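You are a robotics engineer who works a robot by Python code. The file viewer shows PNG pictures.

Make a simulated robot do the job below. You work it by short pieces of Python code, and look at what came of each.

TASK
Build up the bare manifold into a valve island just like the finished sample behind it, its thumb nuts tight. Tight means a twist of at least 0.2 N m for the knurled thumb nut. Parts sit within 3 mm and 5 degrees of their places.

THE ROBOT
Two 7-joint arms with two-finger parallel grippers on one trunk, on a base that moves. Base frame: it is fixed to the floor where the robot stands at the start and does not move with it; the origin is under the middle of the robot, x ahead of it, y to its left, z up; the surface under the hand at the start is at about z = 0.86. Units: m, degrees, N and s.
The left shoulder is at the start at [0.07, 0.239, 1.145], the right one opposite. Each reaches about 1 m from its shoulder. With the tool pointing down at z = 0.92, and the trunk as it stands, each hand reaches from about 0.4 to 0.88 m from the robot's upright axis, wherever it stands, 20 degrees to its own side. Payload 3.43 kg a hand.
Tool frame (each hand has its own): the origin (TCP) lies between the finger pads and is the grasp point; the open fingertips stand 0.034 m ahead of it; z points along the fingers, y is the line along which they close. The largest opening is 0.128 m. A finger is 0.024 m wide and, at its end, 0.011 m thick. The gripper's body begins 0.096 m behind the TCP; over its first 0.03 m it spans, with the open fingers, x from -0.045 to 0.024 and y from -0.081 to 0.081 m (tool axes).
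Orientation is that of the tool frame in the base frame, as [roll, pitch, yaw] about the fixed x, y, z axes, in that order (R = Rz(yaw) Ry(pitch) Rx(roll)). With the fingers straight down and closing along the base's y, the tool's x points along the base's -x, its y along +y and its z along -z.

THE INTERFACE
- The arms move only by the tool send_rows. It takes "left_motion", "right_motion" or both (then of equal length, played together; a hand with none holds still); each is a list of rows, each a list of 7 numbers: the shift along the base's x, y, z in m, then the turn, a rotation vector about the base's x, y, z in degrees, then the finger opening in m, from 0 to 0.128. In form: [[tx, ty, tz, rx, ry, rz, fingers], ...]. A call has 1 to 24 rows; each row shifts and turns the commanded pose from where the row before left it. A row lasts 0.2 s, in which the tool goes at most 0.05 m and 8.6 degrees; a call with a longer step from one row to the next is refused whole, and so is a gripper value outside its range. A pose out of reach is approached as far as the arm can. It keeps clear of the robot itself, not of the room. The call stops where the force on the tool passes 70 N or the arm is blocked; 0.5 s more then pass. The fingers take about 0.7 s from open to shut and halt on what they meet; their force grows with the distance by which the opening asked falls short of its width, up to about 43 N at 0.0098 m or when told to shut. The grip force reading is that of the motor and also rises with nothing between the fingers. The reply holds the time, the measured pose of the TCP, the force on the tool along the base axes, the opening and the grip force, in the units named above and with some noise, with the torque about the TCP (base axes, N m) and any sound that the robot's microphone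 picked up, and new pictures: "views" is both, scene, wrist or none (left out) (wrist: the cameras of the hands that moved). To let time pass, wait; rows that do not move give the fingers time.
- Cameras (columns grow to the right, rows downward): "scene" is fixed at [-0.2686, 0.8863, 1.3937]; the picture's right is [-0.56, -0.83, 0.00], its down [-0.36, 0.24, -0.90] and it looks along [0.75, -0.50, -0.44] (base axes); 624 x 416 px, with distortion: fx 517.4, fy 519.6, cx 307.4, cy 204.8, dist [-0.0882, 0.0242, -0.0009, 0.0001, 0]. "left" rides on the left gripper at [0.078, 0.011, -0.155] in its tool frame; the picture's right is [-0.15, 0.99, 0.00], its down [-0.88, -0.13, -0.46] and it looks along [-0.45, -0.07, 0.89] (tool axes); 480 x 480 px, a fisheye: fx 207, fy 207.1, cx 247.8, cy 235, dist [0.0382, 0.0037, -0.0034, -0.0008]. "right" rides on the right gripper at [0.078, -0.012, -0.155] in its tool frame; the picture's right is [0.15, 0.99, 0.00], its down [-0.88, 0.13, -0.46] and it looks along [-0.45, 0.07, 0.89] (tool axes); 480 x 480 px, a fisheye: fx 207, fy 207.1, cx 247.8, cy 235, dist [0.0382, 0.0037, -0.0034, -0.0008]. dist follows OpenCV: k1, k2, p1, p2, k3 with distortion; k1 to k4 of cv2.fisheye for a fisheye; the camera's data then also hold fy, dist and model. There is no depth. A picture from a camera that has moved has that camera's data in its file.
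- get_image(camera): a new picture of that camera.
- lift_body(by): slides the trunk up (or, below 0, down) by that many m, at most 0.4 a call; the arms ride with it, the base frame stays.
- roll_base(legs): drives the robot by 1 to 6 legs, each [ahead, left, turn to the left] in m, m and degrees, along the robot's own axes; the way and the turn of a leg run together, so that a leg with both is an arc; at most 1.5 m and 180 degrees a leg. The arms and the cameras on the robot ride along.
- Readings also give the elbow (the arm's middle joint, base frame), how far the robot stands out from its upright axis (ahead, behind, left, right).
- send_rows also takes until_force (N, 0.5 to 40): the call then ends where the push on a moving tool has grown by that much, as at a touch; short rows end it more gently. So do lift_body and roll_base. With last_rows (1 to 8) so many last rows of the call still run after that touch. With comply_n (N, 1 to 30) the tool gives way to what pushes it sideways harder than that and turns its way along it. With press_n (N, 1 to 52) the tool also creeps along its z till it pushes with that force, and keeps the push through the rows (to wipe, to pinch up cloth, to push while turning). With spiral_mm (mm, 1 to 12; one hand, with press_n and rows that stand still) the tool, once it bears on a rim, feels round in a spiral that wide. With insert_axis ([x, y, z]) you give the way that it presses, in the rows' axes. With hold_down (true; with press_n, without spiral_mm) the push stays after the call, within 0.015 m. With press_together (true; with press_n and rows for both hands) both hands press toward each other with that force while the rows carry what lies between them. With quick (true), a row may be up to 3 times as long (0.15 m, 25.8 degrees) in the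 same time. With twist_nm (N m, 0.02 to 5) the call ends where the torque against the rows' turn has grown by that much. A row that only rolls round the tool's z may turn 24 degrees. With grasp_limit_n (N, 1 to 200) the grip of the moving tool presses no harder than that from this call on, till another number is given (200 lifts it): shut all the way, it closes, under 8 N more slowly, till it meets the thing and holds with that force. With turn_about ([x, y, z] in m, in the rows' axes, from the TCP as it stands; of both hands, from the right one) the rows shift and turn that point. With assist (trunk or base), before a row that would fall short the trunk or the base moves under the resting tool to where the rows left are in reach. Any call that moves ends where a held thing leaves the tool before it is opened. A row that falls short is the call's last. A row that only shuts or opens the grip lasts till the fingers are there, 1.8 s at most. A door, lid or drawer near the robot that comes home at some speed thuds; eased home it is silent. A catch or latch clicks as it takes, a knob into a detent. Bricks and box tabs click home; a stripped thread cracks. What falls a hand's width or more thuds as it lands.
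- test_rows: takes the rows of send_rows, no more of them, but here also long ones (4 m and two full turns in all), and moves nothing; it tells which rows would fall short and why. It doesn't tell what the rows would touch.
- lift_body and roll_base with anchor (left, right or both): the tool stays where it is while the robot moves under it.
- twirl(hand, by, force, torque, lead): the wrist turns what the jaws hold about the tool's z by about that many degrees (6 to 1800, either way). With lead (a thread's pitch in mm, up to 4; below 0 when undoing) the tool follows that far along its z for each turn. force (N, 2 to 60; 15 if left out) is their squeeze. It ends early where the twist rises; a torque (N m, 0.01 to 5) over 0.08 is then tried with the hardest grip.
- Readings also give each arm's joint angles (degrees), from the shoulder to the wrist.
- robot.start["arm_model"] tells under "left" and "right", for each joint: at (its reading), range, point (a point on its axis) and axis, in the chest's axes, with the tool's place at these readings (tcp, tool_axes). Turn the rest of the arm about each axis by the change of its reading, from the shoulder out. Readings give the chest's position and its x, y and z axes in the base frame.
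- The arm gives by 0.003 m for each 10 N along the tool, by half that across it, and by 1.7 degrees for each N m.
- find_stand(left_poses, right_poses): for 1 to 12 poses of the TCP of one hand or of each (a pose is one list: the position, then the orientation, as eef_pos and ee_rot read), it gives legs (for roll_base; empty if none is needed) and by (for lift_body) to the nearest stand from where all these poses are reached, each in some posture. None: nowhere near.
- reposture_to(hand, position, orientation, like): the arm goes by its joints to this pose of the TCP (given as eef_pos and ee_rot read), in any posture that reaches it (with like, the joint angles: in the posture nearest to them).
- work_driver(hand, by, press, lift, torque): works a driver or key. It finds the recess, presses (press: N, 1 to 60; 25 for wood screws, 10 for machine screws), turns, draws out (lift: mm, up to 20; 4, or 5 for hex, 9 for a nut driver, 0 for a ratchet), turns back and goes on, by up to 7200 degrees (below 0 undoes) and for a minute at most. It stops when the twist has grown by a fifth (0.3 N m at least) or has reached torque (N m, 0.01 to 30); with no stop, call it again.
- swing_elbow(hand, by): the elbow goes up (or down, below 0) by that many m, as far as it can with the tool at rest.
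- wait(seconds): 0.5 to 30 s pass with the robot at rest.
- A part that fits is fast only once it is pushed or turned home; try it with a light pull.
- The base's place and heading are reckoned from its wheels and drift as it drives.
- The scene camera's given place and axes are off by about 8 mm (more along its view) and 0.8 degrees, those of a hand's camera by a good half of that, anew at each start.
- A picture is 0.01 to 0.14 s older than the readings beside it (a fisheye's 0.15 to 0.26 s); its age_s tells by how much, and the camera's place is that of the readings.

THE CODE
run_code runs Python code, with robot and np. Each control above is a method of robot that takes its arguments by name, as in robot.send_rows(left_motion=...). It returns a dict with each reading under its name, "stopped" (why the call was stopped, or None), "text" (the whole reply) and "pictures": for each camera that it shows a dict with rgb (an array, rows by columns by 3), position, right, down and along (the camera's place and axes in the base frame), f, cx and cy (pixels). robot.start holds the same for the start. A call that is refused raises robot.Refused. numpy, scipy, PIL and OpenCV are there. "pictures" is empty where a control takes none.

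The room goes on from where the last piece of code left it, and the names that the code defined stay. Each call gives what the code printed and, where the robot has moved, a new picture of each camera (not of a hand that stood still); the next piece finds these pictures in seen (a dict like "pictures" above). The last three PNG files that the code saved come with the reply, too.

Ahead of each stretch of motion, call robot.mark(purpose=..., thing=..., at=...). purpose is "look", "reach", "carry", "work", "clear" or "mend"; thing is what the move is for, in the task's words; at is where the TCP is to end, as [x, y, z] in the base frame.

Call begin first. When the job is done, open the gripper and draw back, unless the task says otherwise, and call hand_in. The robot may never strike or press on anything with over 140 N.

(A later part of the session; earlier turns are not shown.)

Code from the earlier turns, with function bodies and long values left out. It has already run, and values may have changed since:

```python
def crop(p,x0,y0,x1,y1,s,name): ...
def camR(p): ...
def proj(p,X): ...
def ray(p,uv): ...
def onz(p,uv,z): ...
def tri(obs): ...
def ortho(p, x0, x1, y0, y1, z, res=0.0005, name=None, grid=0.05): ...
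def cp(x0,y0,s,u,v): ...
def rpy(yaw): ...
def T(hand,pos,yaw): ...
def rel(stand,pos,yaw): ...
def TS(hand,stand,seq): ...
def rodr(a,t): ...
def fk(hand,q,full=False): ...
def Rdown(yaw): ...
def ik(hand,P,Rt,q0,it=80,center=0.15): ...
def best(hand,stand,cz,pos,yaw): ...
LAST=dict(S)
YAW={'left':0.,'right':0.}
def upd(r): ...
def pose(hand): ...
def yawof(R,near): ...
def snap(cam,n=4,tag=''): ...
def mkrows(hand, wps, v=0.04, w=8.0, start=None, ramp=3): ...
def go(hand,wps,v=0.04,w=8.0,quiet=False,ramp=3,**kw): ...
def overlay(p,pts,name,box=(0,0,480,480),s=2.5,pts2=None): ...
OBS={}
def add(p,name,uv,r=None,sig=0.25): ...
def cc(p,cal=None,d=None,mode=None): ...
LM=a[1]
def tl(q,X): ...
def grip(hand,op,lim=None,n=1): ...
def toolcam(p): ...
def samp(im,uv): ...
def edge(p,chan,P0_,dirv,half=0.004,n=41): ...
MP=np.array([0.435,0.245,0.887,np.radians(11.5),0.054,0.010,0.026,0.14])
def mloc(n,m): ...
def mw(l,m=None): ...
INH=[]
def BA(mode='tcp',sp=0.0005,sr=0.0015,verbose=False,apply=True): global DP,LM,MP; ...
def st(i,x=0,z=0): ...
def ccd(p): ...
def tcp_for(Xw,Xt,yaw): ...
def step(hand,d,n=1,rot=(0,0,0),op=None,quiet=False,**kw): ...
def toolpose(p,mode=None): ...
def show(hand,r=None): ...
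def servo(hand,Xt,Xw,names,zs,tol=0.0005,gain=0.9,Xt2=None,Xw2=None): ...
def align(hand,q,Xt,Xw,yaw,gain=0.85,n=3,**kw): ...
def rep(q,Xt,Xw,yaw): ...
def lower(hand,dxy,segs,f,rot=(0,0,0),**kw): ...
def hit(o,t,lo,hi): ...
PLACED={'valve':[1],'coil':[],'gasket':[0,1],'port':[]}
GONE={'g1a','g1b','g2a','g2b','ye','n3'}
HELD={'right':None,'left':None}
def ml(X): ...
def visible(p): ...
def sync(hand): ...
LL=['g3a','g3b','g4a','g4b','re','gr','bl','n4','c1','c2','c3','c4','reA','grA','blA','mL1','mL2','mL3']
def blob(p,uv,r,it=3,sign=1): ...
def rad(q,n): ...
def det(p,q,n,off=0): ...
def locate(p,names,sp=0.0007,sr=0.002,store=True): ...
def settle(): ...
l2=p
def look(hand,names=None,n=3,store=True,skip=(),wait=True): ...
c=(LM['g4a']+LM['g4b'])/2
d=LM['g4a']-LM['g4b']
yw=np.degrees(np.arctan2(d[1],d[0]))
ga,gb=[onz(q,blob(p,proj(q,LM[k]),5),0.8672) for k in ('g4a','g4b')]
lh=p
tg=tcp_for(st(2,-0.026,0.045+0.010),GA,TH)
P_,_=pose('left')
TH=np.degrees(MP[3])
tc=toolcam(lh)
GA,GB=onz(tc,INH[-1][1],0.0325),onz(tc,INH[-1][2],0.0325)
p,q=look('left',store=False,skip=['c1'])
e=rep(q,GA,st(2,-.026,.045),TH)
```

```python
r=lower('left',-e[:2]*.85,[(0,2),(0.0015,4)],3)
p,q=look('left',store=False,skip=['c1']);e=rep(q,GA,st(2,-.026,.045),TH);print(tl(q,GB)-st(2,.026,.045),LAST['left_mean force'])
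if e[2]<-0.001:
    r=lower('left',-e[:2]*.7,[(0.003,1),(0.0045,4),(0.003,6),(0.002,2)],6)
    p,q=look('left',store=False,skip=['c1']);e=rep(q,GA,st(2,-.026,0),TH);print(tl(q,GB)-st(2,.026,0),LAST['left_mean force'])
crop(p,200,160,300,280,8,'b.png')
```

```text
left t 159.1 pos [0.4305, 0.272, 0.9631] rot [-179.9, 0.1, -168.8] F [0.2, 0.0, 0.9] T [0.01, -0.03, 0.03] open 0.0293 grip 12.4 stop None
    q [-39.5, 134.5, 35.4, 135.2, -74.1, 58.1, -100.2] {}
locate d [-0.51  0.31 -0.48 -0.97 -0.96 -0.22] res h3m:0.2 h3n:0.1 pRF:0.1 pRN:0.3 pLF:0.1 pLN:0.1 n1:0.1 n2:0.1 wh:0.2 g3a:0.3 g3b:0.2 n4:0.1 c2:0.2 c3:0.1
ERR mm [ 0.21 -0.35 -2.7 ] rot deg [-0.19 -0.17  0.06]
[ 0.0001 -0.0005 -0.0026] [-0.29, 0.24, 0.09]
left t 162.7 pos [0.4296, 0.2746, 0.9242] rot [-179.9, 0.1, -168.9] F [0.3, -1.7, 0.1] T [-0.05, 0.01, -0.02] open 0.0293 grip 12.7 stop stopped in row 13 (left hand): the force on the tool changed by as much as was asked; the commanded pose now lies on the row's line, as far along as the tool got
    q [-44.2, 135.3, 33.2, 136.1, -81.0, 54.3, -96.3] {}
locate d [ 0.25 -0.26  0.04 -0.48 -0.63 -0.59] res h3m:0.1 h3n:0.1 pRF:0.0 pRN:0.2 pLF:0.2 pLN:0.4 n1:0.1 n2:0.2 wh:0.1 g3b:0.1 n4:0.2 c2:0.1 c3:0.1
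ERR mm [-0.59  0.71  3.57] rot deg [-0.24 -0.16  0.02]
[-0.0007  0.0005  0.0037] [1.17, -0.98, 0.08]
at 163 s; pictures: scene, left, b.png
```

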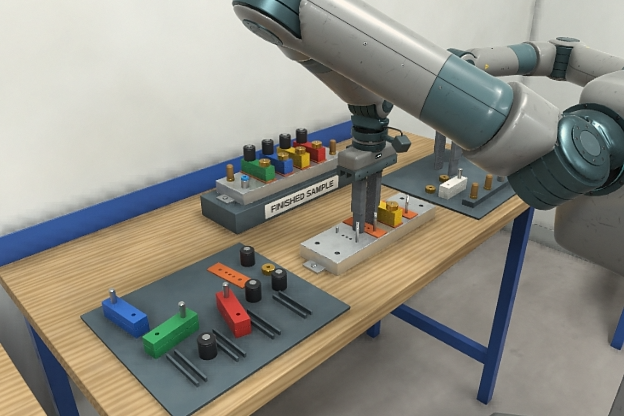

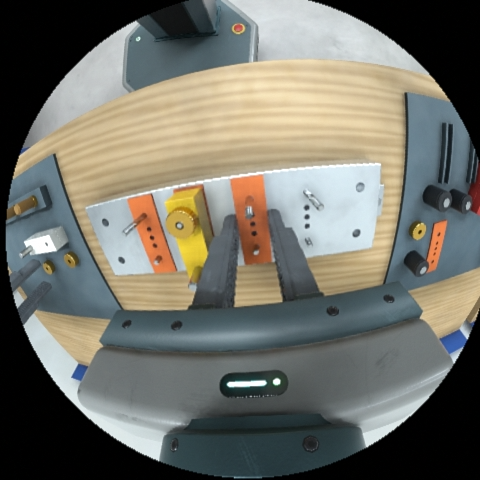

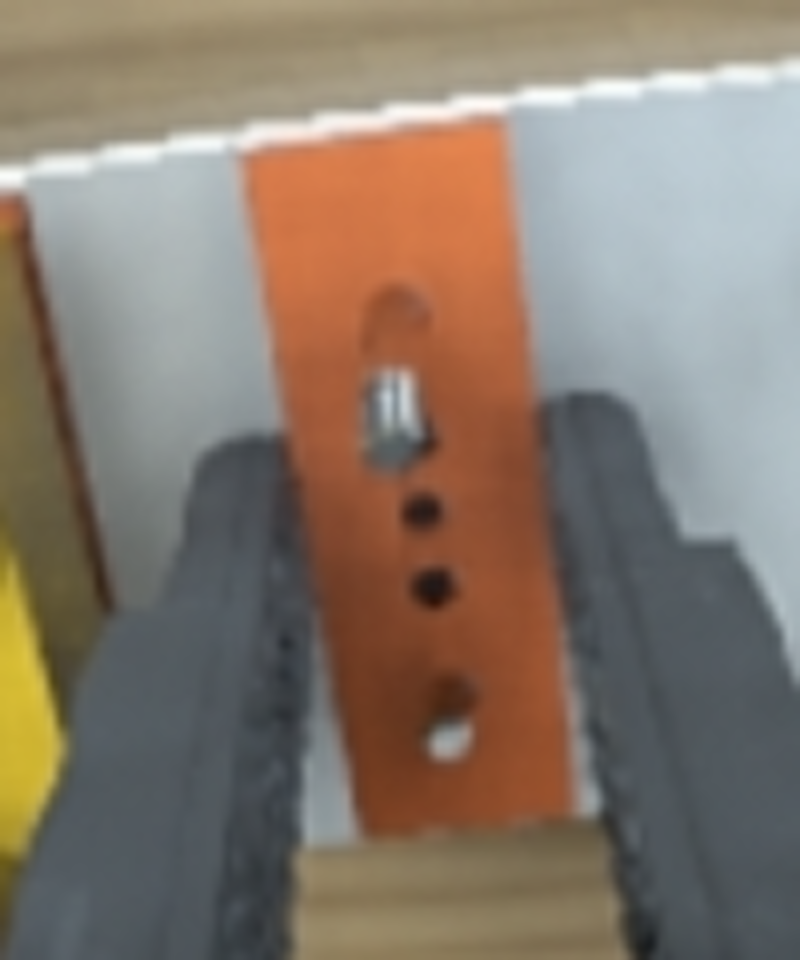

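```python
PLACED['gasket'].append(2);HELD['left']=None
P_,_=pose('left')
robot.mark(purpose='clear',thing='gasket',at=list(P_+[0,0,0.065]))
grip('left',0.039)
c=(LM['g3a']+LM['g3b'])/2;d=LM['g3a']-LM['g3b'];yw=np.degrees(np.arctan2(d[1],d[0]));print(c,yw,(LM['c1']-c)@Rdown(yw))
robot.mark(purpose='reach',thing='gasket',at=[c[0],c[1],0.90])
go('left',[(P_+[0,0,0.062],None,None),(P_+[0.003,0.03,0.075],None,None),([c[0],c[1]-0.03,0.985],yw,None),([c[0],c[1],0.965],None,None),([c[0],c[1],0.94],None,None)])
p,q=look('left');print((c-q['T'])@q['RT'])
crop(p,170,130,330,290,6,'a.png')
```

```text
left t 163.9 pos [0.4303, 0.2742, 0.9244] rot [-179.8, 0.1, -168.9] F [-0.2, 1.0, 0.0] T [-0.01, -0.01, 0.0] open 0.0393 grip 0.1 stop None
    q [-44.1, 135.1, 33.2, 136.1, -80.9, 54.3, -96.5] {'left_mean force': [0.63, -0.44, 0.15], 'right_mean force': [0.22, 0.15, 0.13]}
[0.4624 0.5656 0.8672] 17.38527369632468 [-0.0044 -0.0514 -0.0292]
left t 167.4 pos [0.4644, 0.5648, 0.9383] rot [-179.9, -0.1, -162.8] F [0.1, 0.0, 0.2] T [0.0, -0.03, -0.02] open 0.0393 grip 0.2 stop None
    q [-23.6, 102.4, 17.9, 107.8, -81.0, 80.6, -141.3] {}
locate d [-0.46  0.03  0.1   0.75  0.65 -1.64] res h3f:0.1 h3m:0.1 h3n:0.0 pLF:0.1 pLN:0.1 g3a:0.2 g3b:0.2 re:0.0 gr:0.1 bl:0.1 n4:0.1 c2:0.2 c3:0.0 c4:0.1
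[0.0013 0.001  0.0714]
at 168 s; pictures: scene, left, a.png
```

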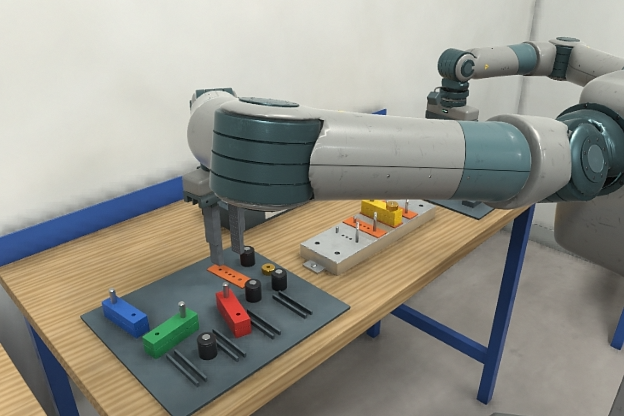

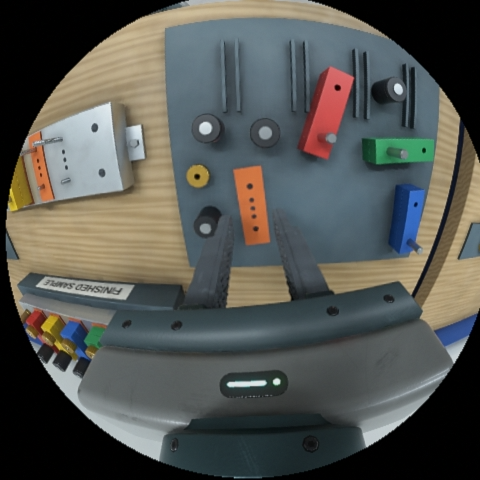

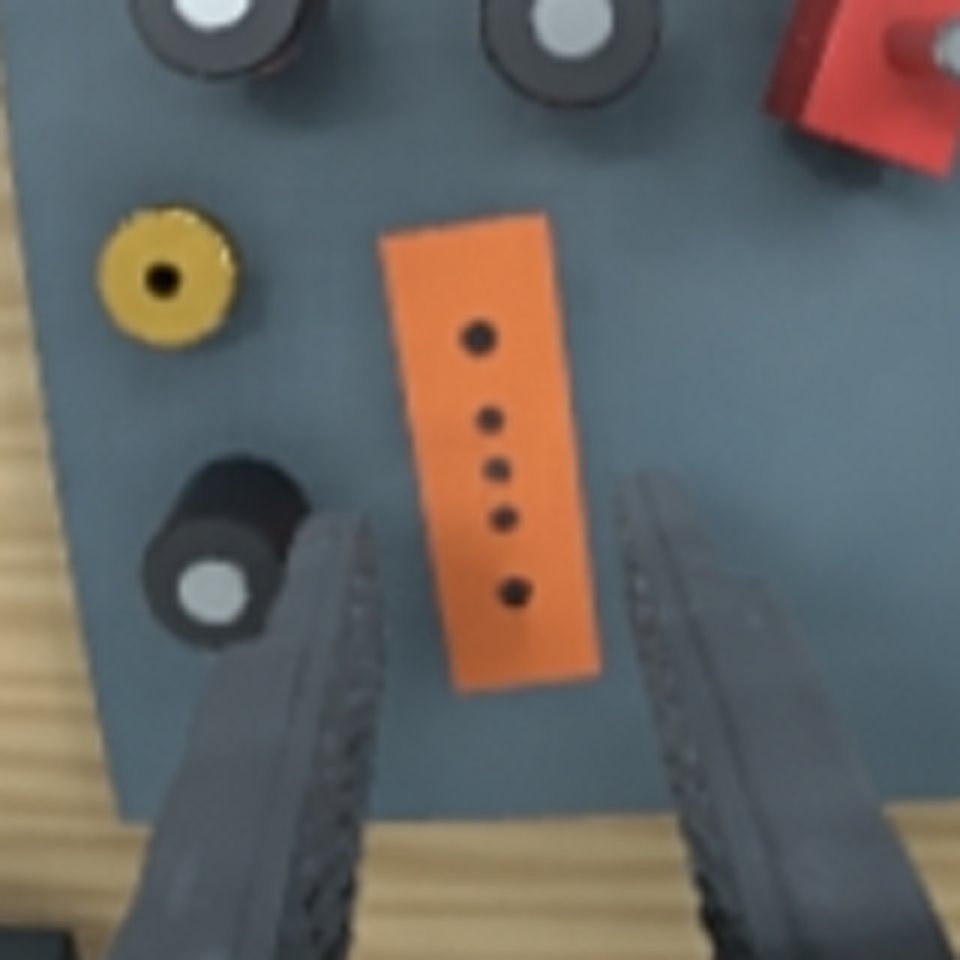

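```python
lg3=p
add(p,'blA',(419.5,250),sig=1.0)
lower('left',(c-q['T'])[:2]+[0,0.0007],[(0.005,7),(0.004,2)],2)
p,q=look('left',wait=False,skip=['g3a','g3b'])
ga,gb=[onz(q,blob(p,proj(q,LM[k]),5),0.8672) for k in ('g3a','g3b')];print(ga-LM['g3a'],gb-LM['g3b'])
assert LAST['left_eef_pos'][2]<0.9015 and np.linalg.norm(ga-LM['g3a'])<0.003
grip('left',0.0,15);GONE|={'g3a','g3b'}
p=snap('left');lh=p;tc=toolcam(p)
ua,ub=[blob(p,proj(tc,[x,0,0.0325]),5,6) for x in (0.026,-0.026)]
GA,GB=onz(tc,ua,0.0325),onz(tc,ub,0.0325);print(GA,GB)
crop(p,170,130,330,290,6,'a.png')
assert abs(np.linalg.norm(GA-GB)-0.052)<0.001 and 0.028<LAST['left_opening']<0.031
INH.append(('left',ua,ub,0.0325,lh))
HELD['left']=([-.052,-.02,0.03],[.052,.02,0.036])
tg=tcp_for(st(3,-0.026,0.045+0.008),GA,TH);print(tg)
robot.mark(purpose='carry',thing='gasket',at=[tg[0],tg[1],0.924])
P_,_=pose('left')
go('left',[(P_+[0,0,0.055],None,None),(P_+[-0.005,-0.03,0.09],None,None),(tg+[0.0,0.03,0.025],TH,None),(tg+[0,0,0.014],None,None),(tg,None,None)],v=0.04,ramp=4)
p,q=look('left',skip=['c1']);e=rep(q,GA,st(3,-.026,.045),TH);print(tl(q,GB)-st(3,.026,.045),LAST['left_elbow'])
```

```text
left t 170.5 pos [0.4614, 0.5664, 0.9002] rot [-179.9, -0.1, -162.9] F [0.7, -0.4, 0.7] T [0.06, 0.03, -0.04] open 0.0392 grip 0.1 stop stopped in row 9 (left hand): the force on the tool changed by as much as was asked; the commanded pose now lies on the row's line, as far along as the tool got
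    q [-27.1, 101.6, 16.3, 108.5, -83.6, 76.0, -140.8] {}
locate d [-1.04 -0.36 -0.02  1.02  1.5  -0.08] res h3f:0.1 h3m:0.1 h3n:0.1 pLF:0.1 pLN:0.2 re:0.1 gr:0.1 bl:0.0 n4:0.0 c2:0.2 c3:0.1
[-0.0001 -0.0003  0.0002] [-0.     -0.0002 -0.0001]
left t 171.6 pos [0.4617, 0.5661, 0.9004] rot [179.9, 0.1, -162.9] F [0.3, -0.5, 1.8] T [0.02, -0.04, 0.01] open 0.0293 grip 12.9 stop None
    q [-27.0, 101.6, 16.2, 108.6, -83.9, 76.0, -140.6] {'left_mean force': [-0.27, -0.01, 1.27], 'right_mean force': [-0.21, 0.02, -0.08]}
[0.0243 0.0002 0.0325] [-0.0276 -0.0002  0.0325]
[0.4193 0.3264 0.9733]
left t 174.3 pos [0.4185, 0.3257, 0.973] rot [-179.8, -0.1, -168.4] F [0.4, -0.2, -0.2] T [0.01, 0.02, 0.0] open 0.0293 grip 11.9 stop None
    q [-33.0, 125.7, 30.1, 135.5, -73.9, 63.8, -107.5] {}
locate d [-0.74  0.4  -0.16  1.61  0.72  0.55] res pRF:0.0 pRN:0.3 pLN:1.6 n1:0.0 n2:0.1 wh:0.2 re:0.1 n4:0.1 c2:0.1 c3:0.1
ERR mm [-1.45 -0.62  7.89] rot deg [-0.2   0.11  0.58]
[-0.0015 -0.0005  0.0078] [0.2365, 0.5799, 1.3509]
at 175 s; pictures: scene, left, a.png
```

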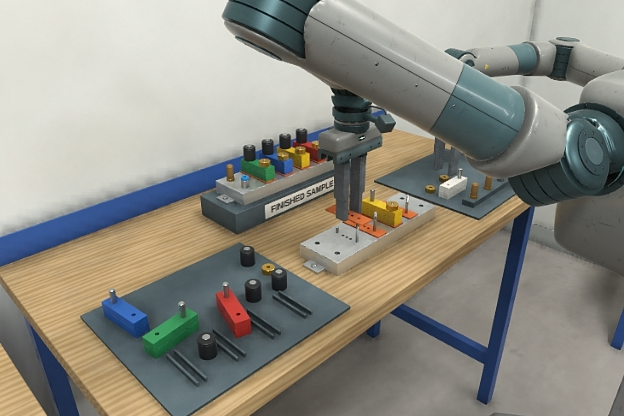

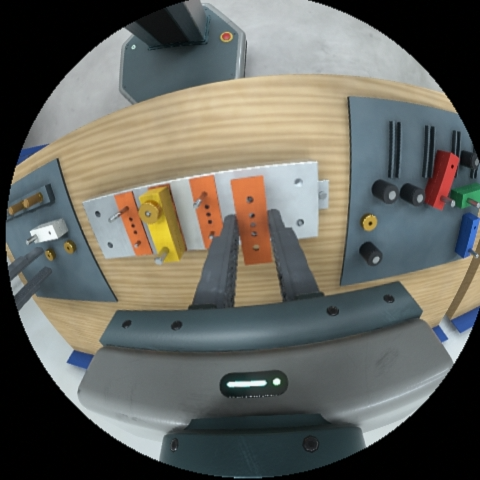

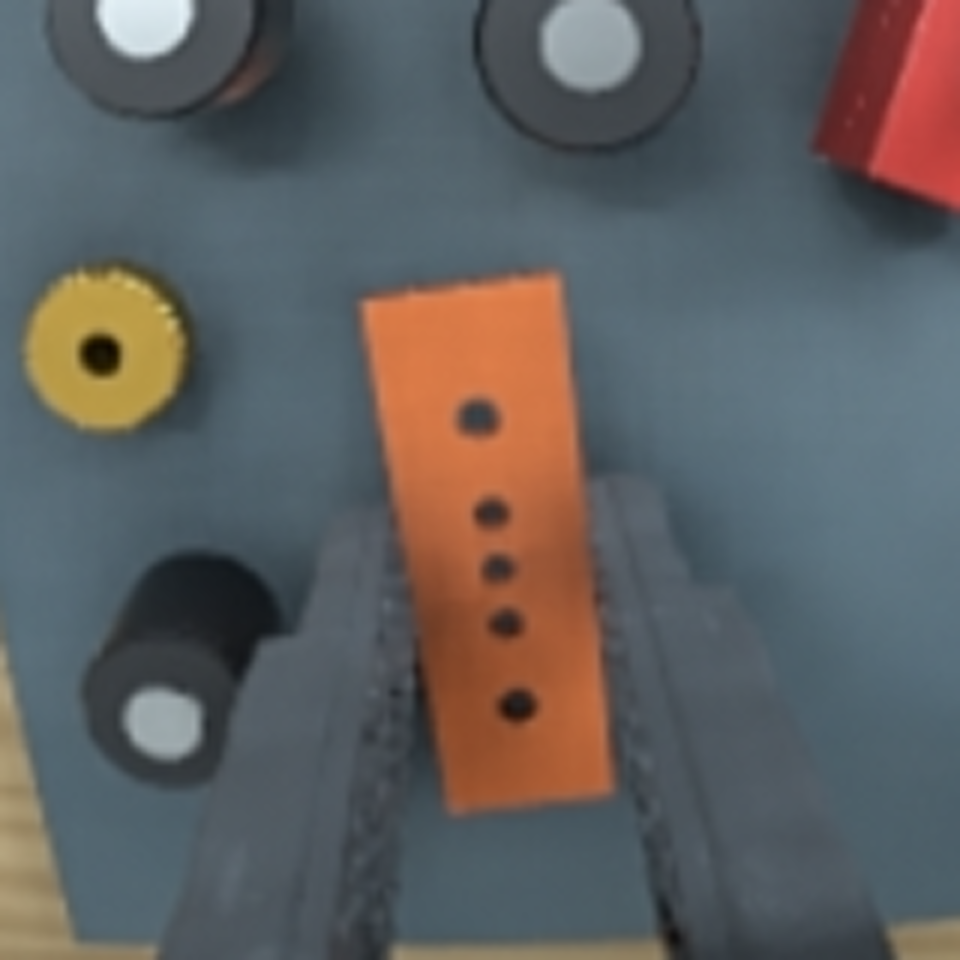

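```python
def thread(hand,Xt,Xw,yaw,e,zhover,zin,f=3,skip=(),tries=4,rot=(0,0,0),names=None):
    # sink to zhover with a correction, then lower until the point is below zin
    if e[2]-zhover>0.0015:
        step(hand,[-e[0]*.8,-e[1]*.8,zhover-e[2]],2,rot=rot)
        p,q=look(hand,names,store=False,skip=skip);e=rep(q,Xt,Xw,yaw)
    for k in range(tries):
        n=int(np.ceil((e[2]-zin+0.002)/0.002)); lat=np.linalg.norm(e[:2])
        lower(hand,-e[:2]*.85,([(0,1)] if lat>0.0006 else [])+[(0.002,n)],f)
        p,q=look(hand,names,store=False,skip=skip);e=rep(q,Xt,Xw,yaw);print('meanF',LAST[hand+'_mean force'])
        if e[2]<zin+0.001 or np.linalg.norm(e[:2])<0.0004: break
    return p,q,e
p,q,e=thread('left',GA,st(3,-.026,.045),TH,e,0.0045,-0.002,skip=['c1','pLN'])
if e[2]<-0.001:
    r=lower('left',-e[:2]*.7,[(0.003,1),(0.0045,4),(0.003,6),(0.002,2)],6)
    p,q=look('left',store=False,skip=['c1']);e=rep(q,GA,st(3,-.026,0),TH);print(tl(q,GB)-st(3,.026,0),LAST['left_mean force'])
crop(p,200,160,300,280,8,'b.png')
```

```text
left t 175.6 pos [0.4197, 0.3268, 0.9696] rot [-179.7, -0.1, -168.4] F [0.4, -0.8, -0.4] T [-0.02, 0.0, 0.01] open 0.0293 grip 11.7 stop None
    q [-33.4, 125.8, 30.0, 135.4, -74.3, 63.4, -107.5] {}
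locate d [-1.21 -0.51  0.24  0.04  0.73  0.51] res pRF:0.2 pRN:0.0 n1:0.1 n2:0.1 wh:0.1 re:0.1 n4:0.2 c2:0.1 c3:0.2
ERR mm [-0.03 -0.68  4.16] rot deg [-0.22  0.07  0.58]
left t 177.7 pos [0.4207, 0.3272, 0.9587] rot [-179.7, -0.1, -168.4] F [0.2, 0.7, -0.3] T [0.04, 0.01, -0.01] open 0.0293 grip 12.3 stop None
    q [-34.7, 125.7, 29.4, 135.5, -76.0, 62.4, -107.0] {}
locate d [-1.06 -0.38 -0.21  0.02  1.43  0.67] res pRF:0.1 pRN:0.3 n1:0.1 n2:0.1 wh:0.1 re:0.1 n4:0.0 c2:0.1 c3:0.1
ERR mm [ 0.27  0.83 -6.34] rot deg [-0.23  0.15  0.58]
meanF [0.25, -0.08, -0.13]
left t 181.2 pos [0.4198, 0.3261, 0.9239] rot [-179.7, 0.0, -168.5] F [1.5, -2.0, -0.3] T [-0.06, -0.02, -0.06] open 0.0293 grip 12.0 stop stopped in row 12 (left hand): the force on the tool changed by as much as was asked; the commanded pose now lies on the row's line, as far along as the tool got
    q [-39.4, 126.2, 27.8, 136.2, -82.0, 58.6, -103.9] {}
locate d [-0.85  0.06 -0.35  0.01  0.32  1.4 ] res pRF:0.0 pRN:0.2 pLN:1.9 n1:0.2 n2:0.0 wh:0.1 n4:0.1 c2:0.1 c3:0.1
ERR mm [-0.08  0.17  3.59] rot deg [-0.25 -0.04  0.49]
[-0.0002  0.0002  0.0036] [1.52, -1.94, 0.11]
at 182 s; pictures: scene, left, b.png
```

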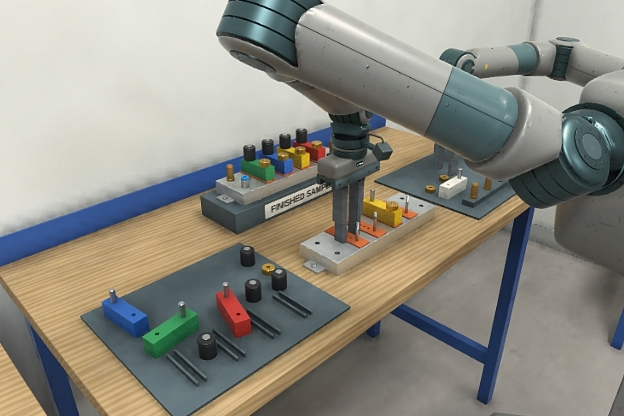

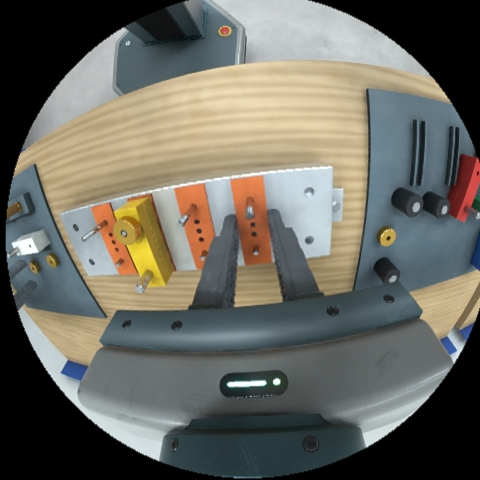

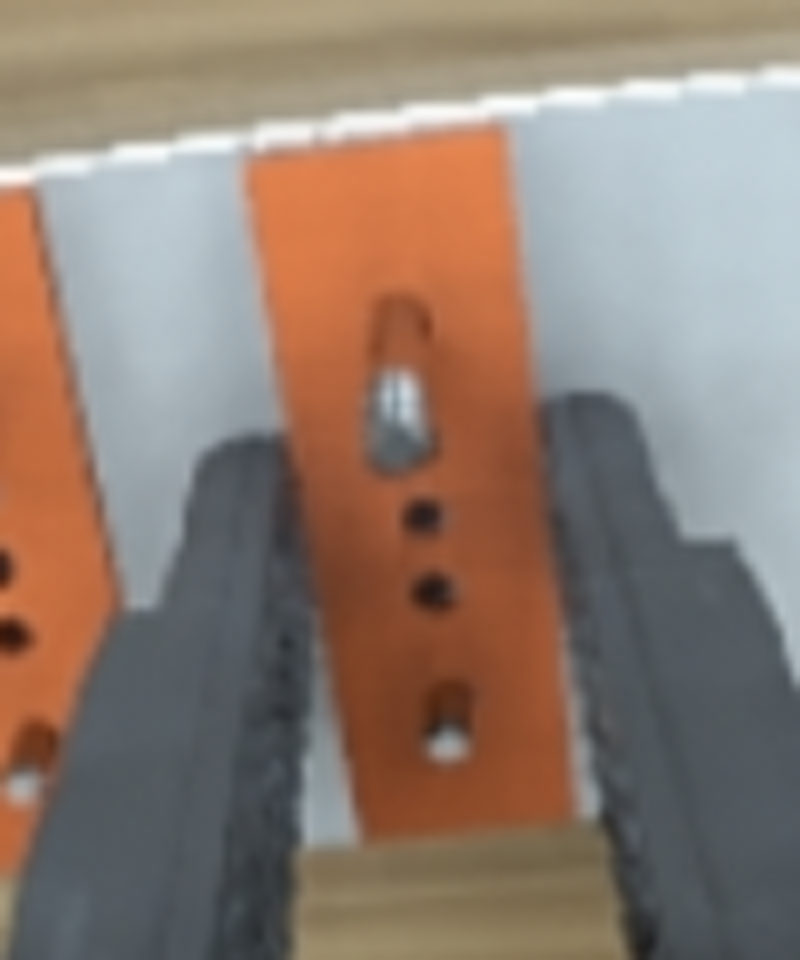

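```python
PLACED['gasket'].append(3);HELD['left']=None
OBS.pop((lg3['id'],'blA'))
BA('avg',sp=0.0008,sr=0.002);TH=np.degrees(MP[3])
def vpose(n):
    h,a=LM[n],LM[n+'A'];d=(a-h)[:2];L=np.linalg.norm(d);d/=L
    return np.r_[h[:2]+0.026*d,0.905],np.degrees(np.arctan2(d[1],d[0])),L
for n in('re','bl','gr'):print(n,vpose(n),LM[n],LM[n+'A'])
def TQ(hand,seq):
    p,R=pose(hand);y=YAW[hand];rows=[]
    for pos,yaw in seq:
        rows.append([float(v) for v in list(np.array(pos)-p)+[0,0,yaw-y,0.04]]);p=np.array(pos);y=yaw
    return robot.test_rows(**{hand+'_motion':rows})['text'][:330]
P_,_=pose('left');up=lambda X,z:[X[0],X[1],z]
for n,i,o in [('re',0,0),('re',0,180),('bl',2,0),('bl',2,180),('gr',3,180)]:
    c,y,_=vpose(n)
    print(n,o,TQ('left',[(up(P_,1),YAW['left']),(up(c,1),y+o),(c,y+o),(up(c,1),y+o),(up(st(i),1.005),TH+o),(up(st(i),.928),TH+o)]))
ortho(ccd(lg3),0.25,0.53,0.47,0.82,0.894,0.0003,'a.png',0.02)
```

```text
avg cost 176.4 dof 809
right [-5.78  0.84 11.9  -2.7  10.8   8.49] +- [0.4  0.21 0.51 0.73 1.28 0.88]
left [  3.87  -4.24   3.67   1.63  -0.19 -10.16] +- [0.57 0.33 0.53 1.32 1.61 1.04]
scene [-5.97  2.3   8.68  6.67  4.73 -5.24] +- [2.22 1.34 2.68 1.31 3.1  1.55]
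manifold [0.4368 0.2458 0.8878 0.1931 0.0551 0.01   0.026  0.1401] 11.062203791452584 +- [0.26 0.23 0.47 0.81 0.06 0.04 0.05 0.13]
re (array([0.3451, 0.6173, 0.905 ]), np.float64(-5.974939773792331), np.float64(0.05191095103834774)) [0.3192 0.62   0.8941] [0.3709 0.6146 0.9193]
bl (array([0.4333, 0.7667, 0.905 ]), np.float64(18.9567853866899), np.float64(0.05112672273019071)) [0.4087 0.7583 0.8941] [0.457  0.7749 0.9182]
gr (array([0.353, 0.718, 0.905]), np.float64(-70.83947895383288), np.float64(0.05176779482057217)) [0.3444 0.7425 0.894 ] [0.3614 0.6936 0.9191]
re 0 every row is in reach
re 180 every row is in reach
bl 0 every row is in reach
bl 180 every row is in reach
gr 180 every row is in reach
at 182 s; pictures: scene, a.png
```

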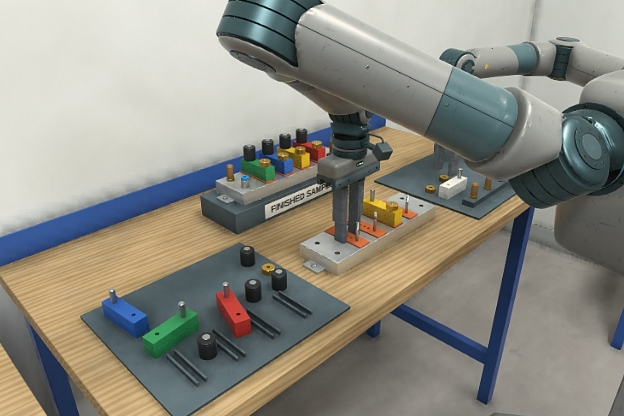

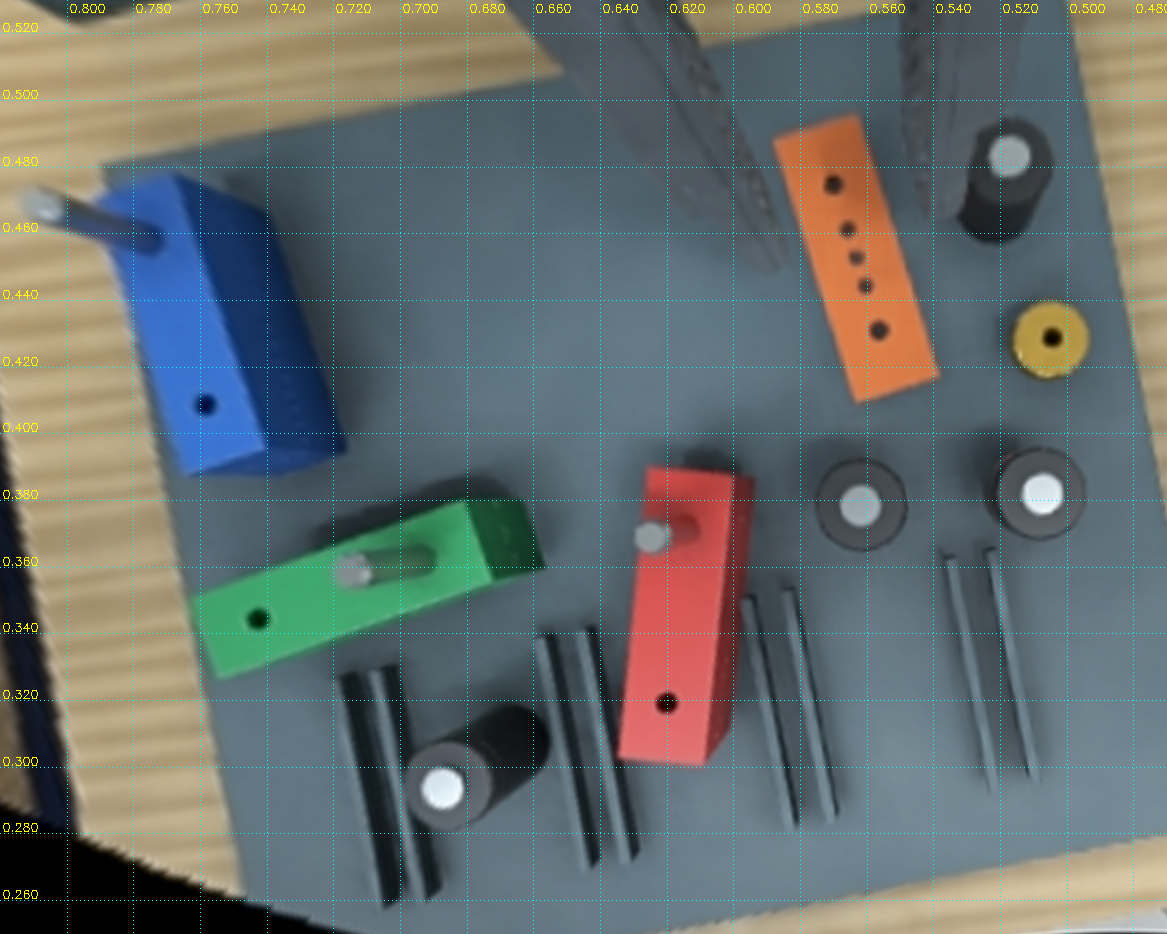

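```python
def leave(hand,thing,op,rise=0.065):
    P_,_=pose(hand); HELD[hand]=None
    robot.mark(purpose='clear',thing=thing,at=[float(v) for v in P_+[0,0,rise]])
    grip(hand,op); return P_
def transit(hand,tg,yaw,ztop,op=None,v=0.04,zv=None,zv2=None):
    # up, over and down on a rounded path; straight up to zv, straight down from zv2
    P_,_=pose(hand);tg=np.array(tg,float);d=tg-P_;d[2]=0;L=np.linalg.norm(d);u=d/L;k=min(0.03,L/3)
    zv=zv or ztop-0.015; zv2=zv2 or ztop-0.015; y0=YAW[hand]
    w=[(np.r_[P_[:2],max(zv,P_[2]+0.002)],None,None),(np.r_[(P_+u*k)[:2],ztop],y0+(yaw-y0)*k/L,None),(np.r_[(tg-u*k)[:2],ztop],yaw-(yaw-y0)*k/L*.5,op),(np.r_[tg[:2],max(zv2,tg[2]+0.004)],yaw,None),(tg,None,None)]
    return go(hand,w,v=v,ramp=4)
leave('left','gasket',0.04)
c,yw,_=vpose('re')
robot.mark(purpose='reach',thing='red valve',at=[c[0],c[1],0.91])
transit('left',[c[0],c[1],0.94],yw,1.0)
p,q=look('left');print((c-q['T'])@q['RT'])
overlay(p,{k:proj(q,LM[k]) for k in LL},'a.png',(130,100,370,310),4)
```

```text
left t 182.0 pos [0.4187, 0.3283, 0.924] rot [-179.7, -0.1, -168.6] F [-1.0, -0.5, 1.3] T [-0.03, 0.0, 0.01] open 0.0401 grip 0.1 stop None
    q [-39.3, 126.1, 27.8, 136.2, -82.0, 58.6, -104.1] {'left_mean force': [0.61, -1.03, 0.29], 'right_mean force': [-0.14, -0.25, 0.09]}
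left t 185.6 pos [0.343, 0.6166, 0.9399] rot [179.9, 0.0, 174.0] F [0.4, 0.5, -0.7] T [0.01, -0.01, -0.01] open 0.0402 grip 0.1 stop None
    q [-43.4, 74.7, 60.1, 116.8, -93.3, 108.6, -171.9] {}
locate d [ -0.65   0.56   1.16 -13.11  -1.95  -4.19] res pRN:2.8 pLN:2.8 n1:0.4 re:0.4 gr:0.1 bl:0.2 c4:0.3
[-0.0016  0.0016  0.0365]
at 186 s; pictures: scene, left, a.png
```

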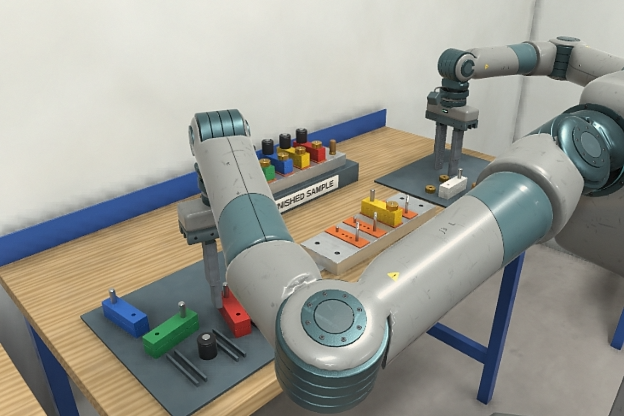

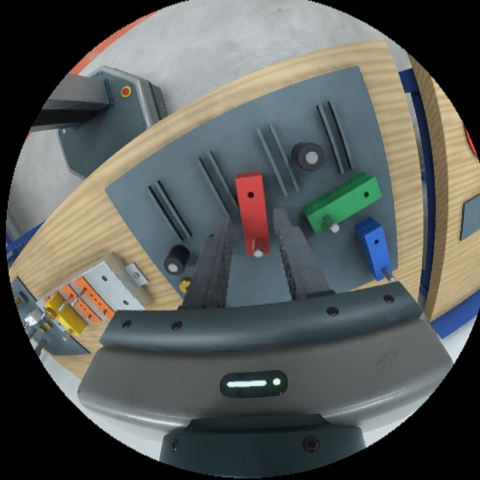

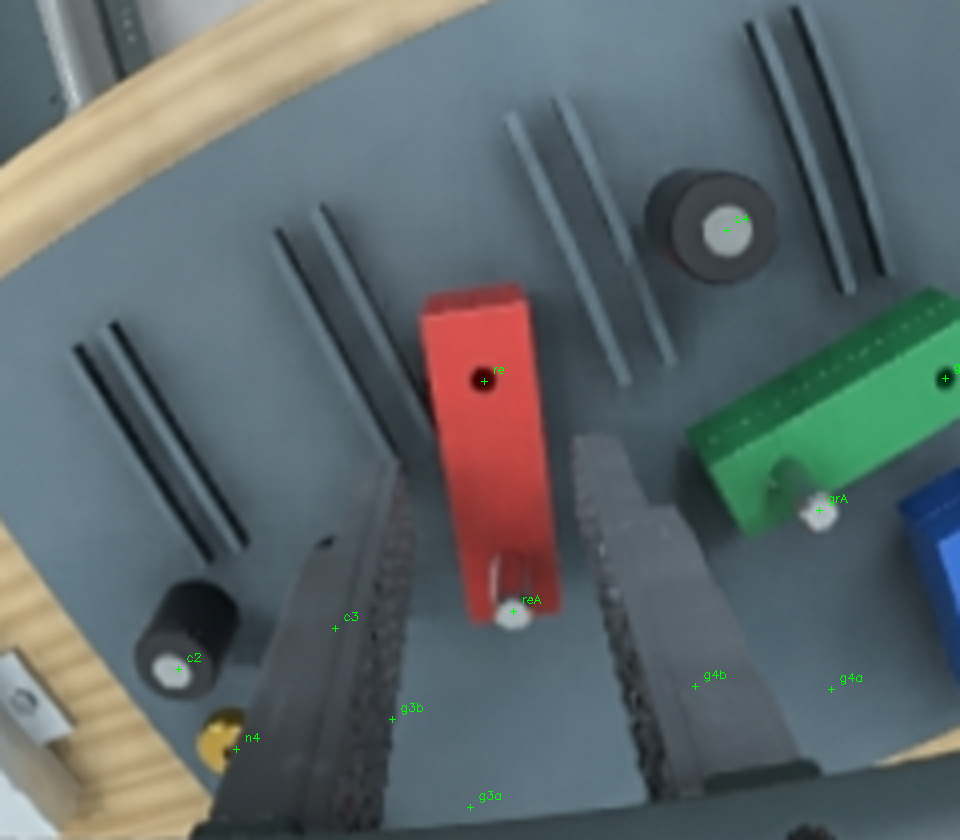

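```python
for k in [k for k in OBS if k[0]==p['id']]: OBS.pop(k)
q=locate(p,['re','gr','bl','c4','c2','pLF'],0.001,0.003);lre=p
print((c-q['T'])@q['RT'],LAST['left_elbow'],LAST['stands out'])
print(TQ('left',[(up(c,.91),yw),(up(c,1),yw),(up(st(0),1.005),TH),(up(st(0),.935),TH)]))
```

```text
locate d [ 0.21  0.17 -0.66 -0.56 -0.08  1.86] res re:0.1 gr:0.1 bl:0.2 c4:0.4 c2:0.0 pLF:0.1
[-0.0008  0.0014  0.0347] [0.0238, 0.6603, 1.0695] [0.606, 0.299, 0.731, 0.479]
every row is in reach
at 186 s; pictures: scene
```

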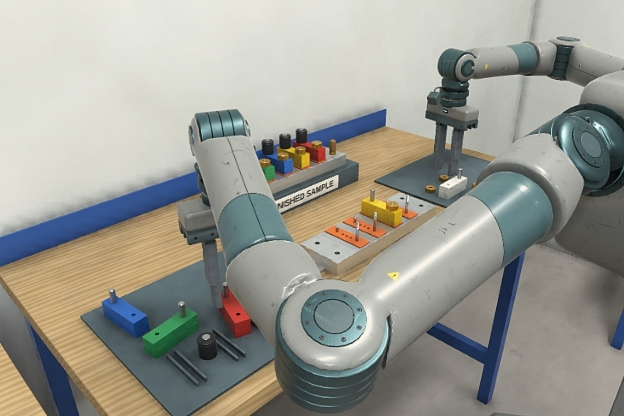

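```python
add(lre,'reA',cp(130,100,4,513,614),sig=.4);add(lre,'grA',cp(130,100,4,819,513),sig=.4)
align('left',q,np.zeros(3),np.array([c[0],c[1],0.910]),yw,n=4)
grip('left',0.0,30)
p,q=look('left',['gr','c4'],wait=False);lh=p
def valve_in_hand(p,q,n):
    h=(LM[n]-q['T'])@q['RT'];tc=toolcam(p)
    VH=onz(tc,blob(p,proj(tc,[h[0],0,h[2]]),5,6),h[2]);print('pred',h,'seen',VH)
    return VH
VH=valve_in_hand(p,q,'re');GONE.add('re')
tc=toolcam(p)
overlay(p,{'h':proj(tc,VH),'a':proj(tc,[VH[0]-0.052,0,VH[2]-0.025])},'a.png',(190,150,320,300),7)
```

```text
left t 187.3 pos [0.3445, 0.6172, 0.9105] rot [179.9, 0.0, 174.0] F [0.4, 0.1, -0.8] T [-0.02, 0.01, 0.0] open 0.0402 grip 0.1 stop None
    q [-50.5, 74.7, 60.8, 116.8, -94.8, 102.3, -172.5] {}
left t 188.3 pos [0.3448, 0.6177, 0.91] rot [179.9, 0.0, 174.1] F [-0.1, 2.1, 0.5] T [0.12, -0.06, 0.03] open 0.0256 grip 28.9 stop None
    q [-50.4, 74.7, 60.7, 116.8, -94.9, 102.3, -172.4] {'left_mean force': [0.27, 1.36, 0.24], 'right_mean force': [0.25, -0.1, 0.14]}
locate d [-0.41 -0.32  0.1   0.11 -0.09 -1.94] res gr:0.1 c4:0.1
pred [0.0261 0.0002 0.0162] seen [ 0.0266 -0.0001  0.0162]
at 188 s; pictures: scene, left, a.png
```

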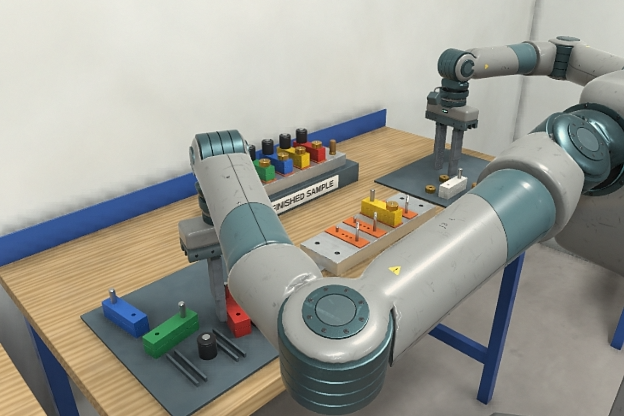

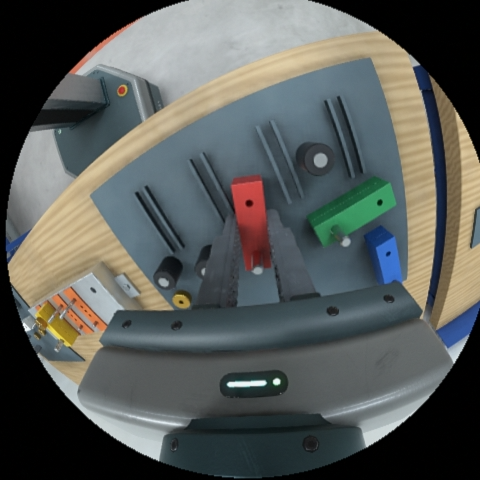

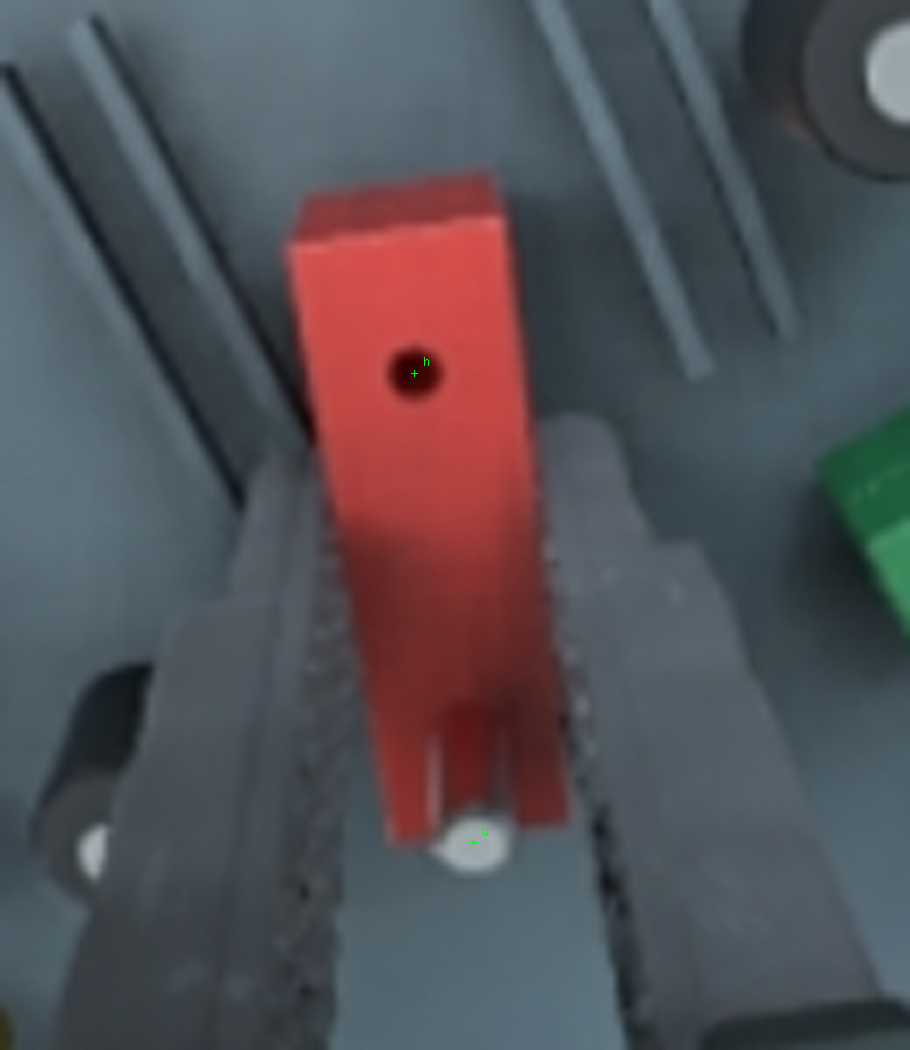

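```python
_vis=visible
def visible(p):
    q=cc(p);return [n for n in _vis(p) if np.linalg.norm(LM[n]-q['position'])<0.47]
VH0=VH+[0,0,0.030];HELD['left']=([-.05,-.018,-0.01],[.05,.018,0.047])
tg=tcp_for(st(0,-0.026,0.045+0.007),VH0,TH);print(tg)
robot.mark(purpose='carry',thing='red valve',at=[tg[0],tg[1],0.937])
transit('left',tg,TH,1.018,zv=0.975,zv2=1.004)
p,q=look('left');e=rep(q,VH0,st(0,-.026,.045),TH);print(LAST['left_elbow'])
tc=toolcam(p);print(onz(tc,blob(p,proj(tc,VH),5,6),VH[2]))
```

```text
[0.4533 0.1649 0.986 ]
left t 192.9 pos [0.454, 0.1629, 0.9859] rot [-180.0, -0.1, -169.1] F [0.0, -0.3, -1.6] T [0.01, 0.01, 0.02] open 0.0256 grip 29.1 stop None
    q [-55.3, 143.3, 61.3, 129.4, -71.9, 68.6, -86.7] {}
locate d [ 0.22  0.7   0.17 -2.56  0.89  1.72] res pRN:0.3 pLF:0.1 pLN:0.2 n1:0.1 n2:0.1 wh:0.1 n4:0.2 c1:0.4 c2:0.2
ERR mm [ 0.83 -1.98  7.54] rot deg [-0.26  0.23  0.03]
[0.3743, 0.4779, 1.3374]
[0.0264 0.0001 0.0162]
at 193 s; pictures: scene, left
```

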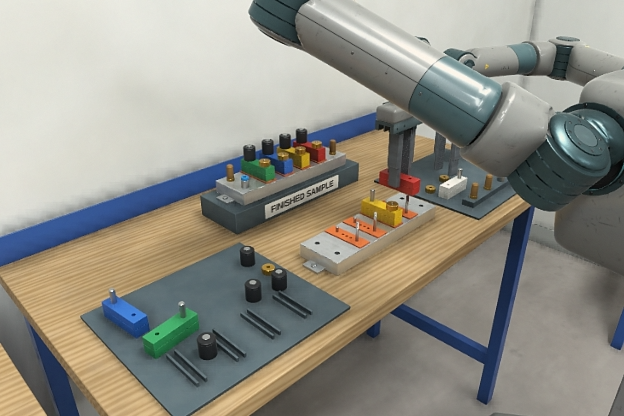

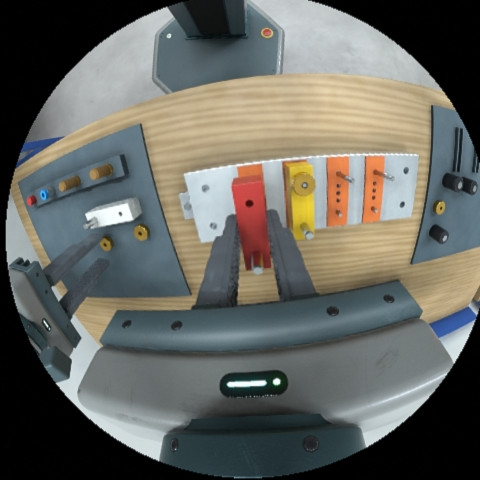

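```python
print(TQ('left',[(up(tg,.93),TH)]))
p,q,e=thread('left',VH0,st(0,-.026,.045),TH,e,0.0025,-0.005,f=4)
if e[2]<-0.004:
    rem=0.042+e[2]
    r=lower('left',-e[:2]*.6,[(0.0045,int((rem-0.005)/0.0045)),(0.002,8)],10)
    p,q=look('left',store=False);e=rep(q,VH0,st(0,-.026,0.003),TH);print(LAST['left_mean force'])
crop(p,190,150,350,290,6,'b.png')
s_=snap('scene');crop(s_,345,180,435,245,11,'a.png')
```

```text
every row is in reach
left t 194.1 pos [0.4541, 0.1651, 0.9821] rot [-180.0, -0.1, -169.1] F [-0.2, -0.2, -1.2] T [-0.01, 0.0, -0.02] open 0.0256 grip 28.4 stop None
    q [-55.6, 143.0, 60.8, 129.7, -72.6, 68.2, -86.6] {}
locate d [-0.18  0.73 -0.28 -4.79  2.22  1.32] res pRN:0.9 pLF:0.1 pLN:0.2 n1:0.3 n2:0.1 wh:0.2 n4:0.2 c1:0.6 c2:0.2
ERR mm [0.64 0.79 2.81] rot deg [-0.35  0.27  0.01]
left t 196.1 pos [0.4523, 0.1644, 0.9719] rot [-180.0, -0.1, -169.0] F [0.2, -0.5, -1.4] T [-0.01, -0.02, -0.01] open 0.0256 grip 28.7 stop None
    q [-56.4, 143.3, 60.1, 130.0, -74.0, 67.4, -86.0] {}
locate d [ 0.91  1.58  0.48 -3.96  1.15  1.49] res pRN:0.3 pLF:0.0 pLN:0.1 n1:0.1 n2:0.1 wh:0.2 n4:0.1 c1:0.5 c2:0.3
ERR mm [ 0.14  0.81 -6.96] rot deg [-0.34  0.21 -0.  ]
meanF [0.33, 0.19, -1.0]
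left t 199.8 pos [0.4534, 0.1639, 0.9381] rot [179.9, 0.0, -169.1] F [0.6, 1.8, 0.0] T [0.07, -0.06, -0.04] open 0.0256 grip 28.7 stop stopped in row 13 (left hand): the force on the tool changed by as much as was asked; the commanded pose now lies on the row's line, as far along as the tool got
    q [-60.1, 144.1, 58.2, 130.8, -79.5, 65.1, -83.2] {}
locate d [ 0.67  0.94 -0.37 -3.59  2.64  1.18] res pRN:0.9 pLF:0.2 pLN:0.1 n1:0.1 n2:0.0 wh:0.3 n4:0.2 c1:0.5
ERR mm [ 0.05 -0.36  0.34] rot deg [-0.14  0.23 -0.04]
[-1.25, 1.61, 0.08]
at 200 s; pictures: scene, left, b.png, a.png
```

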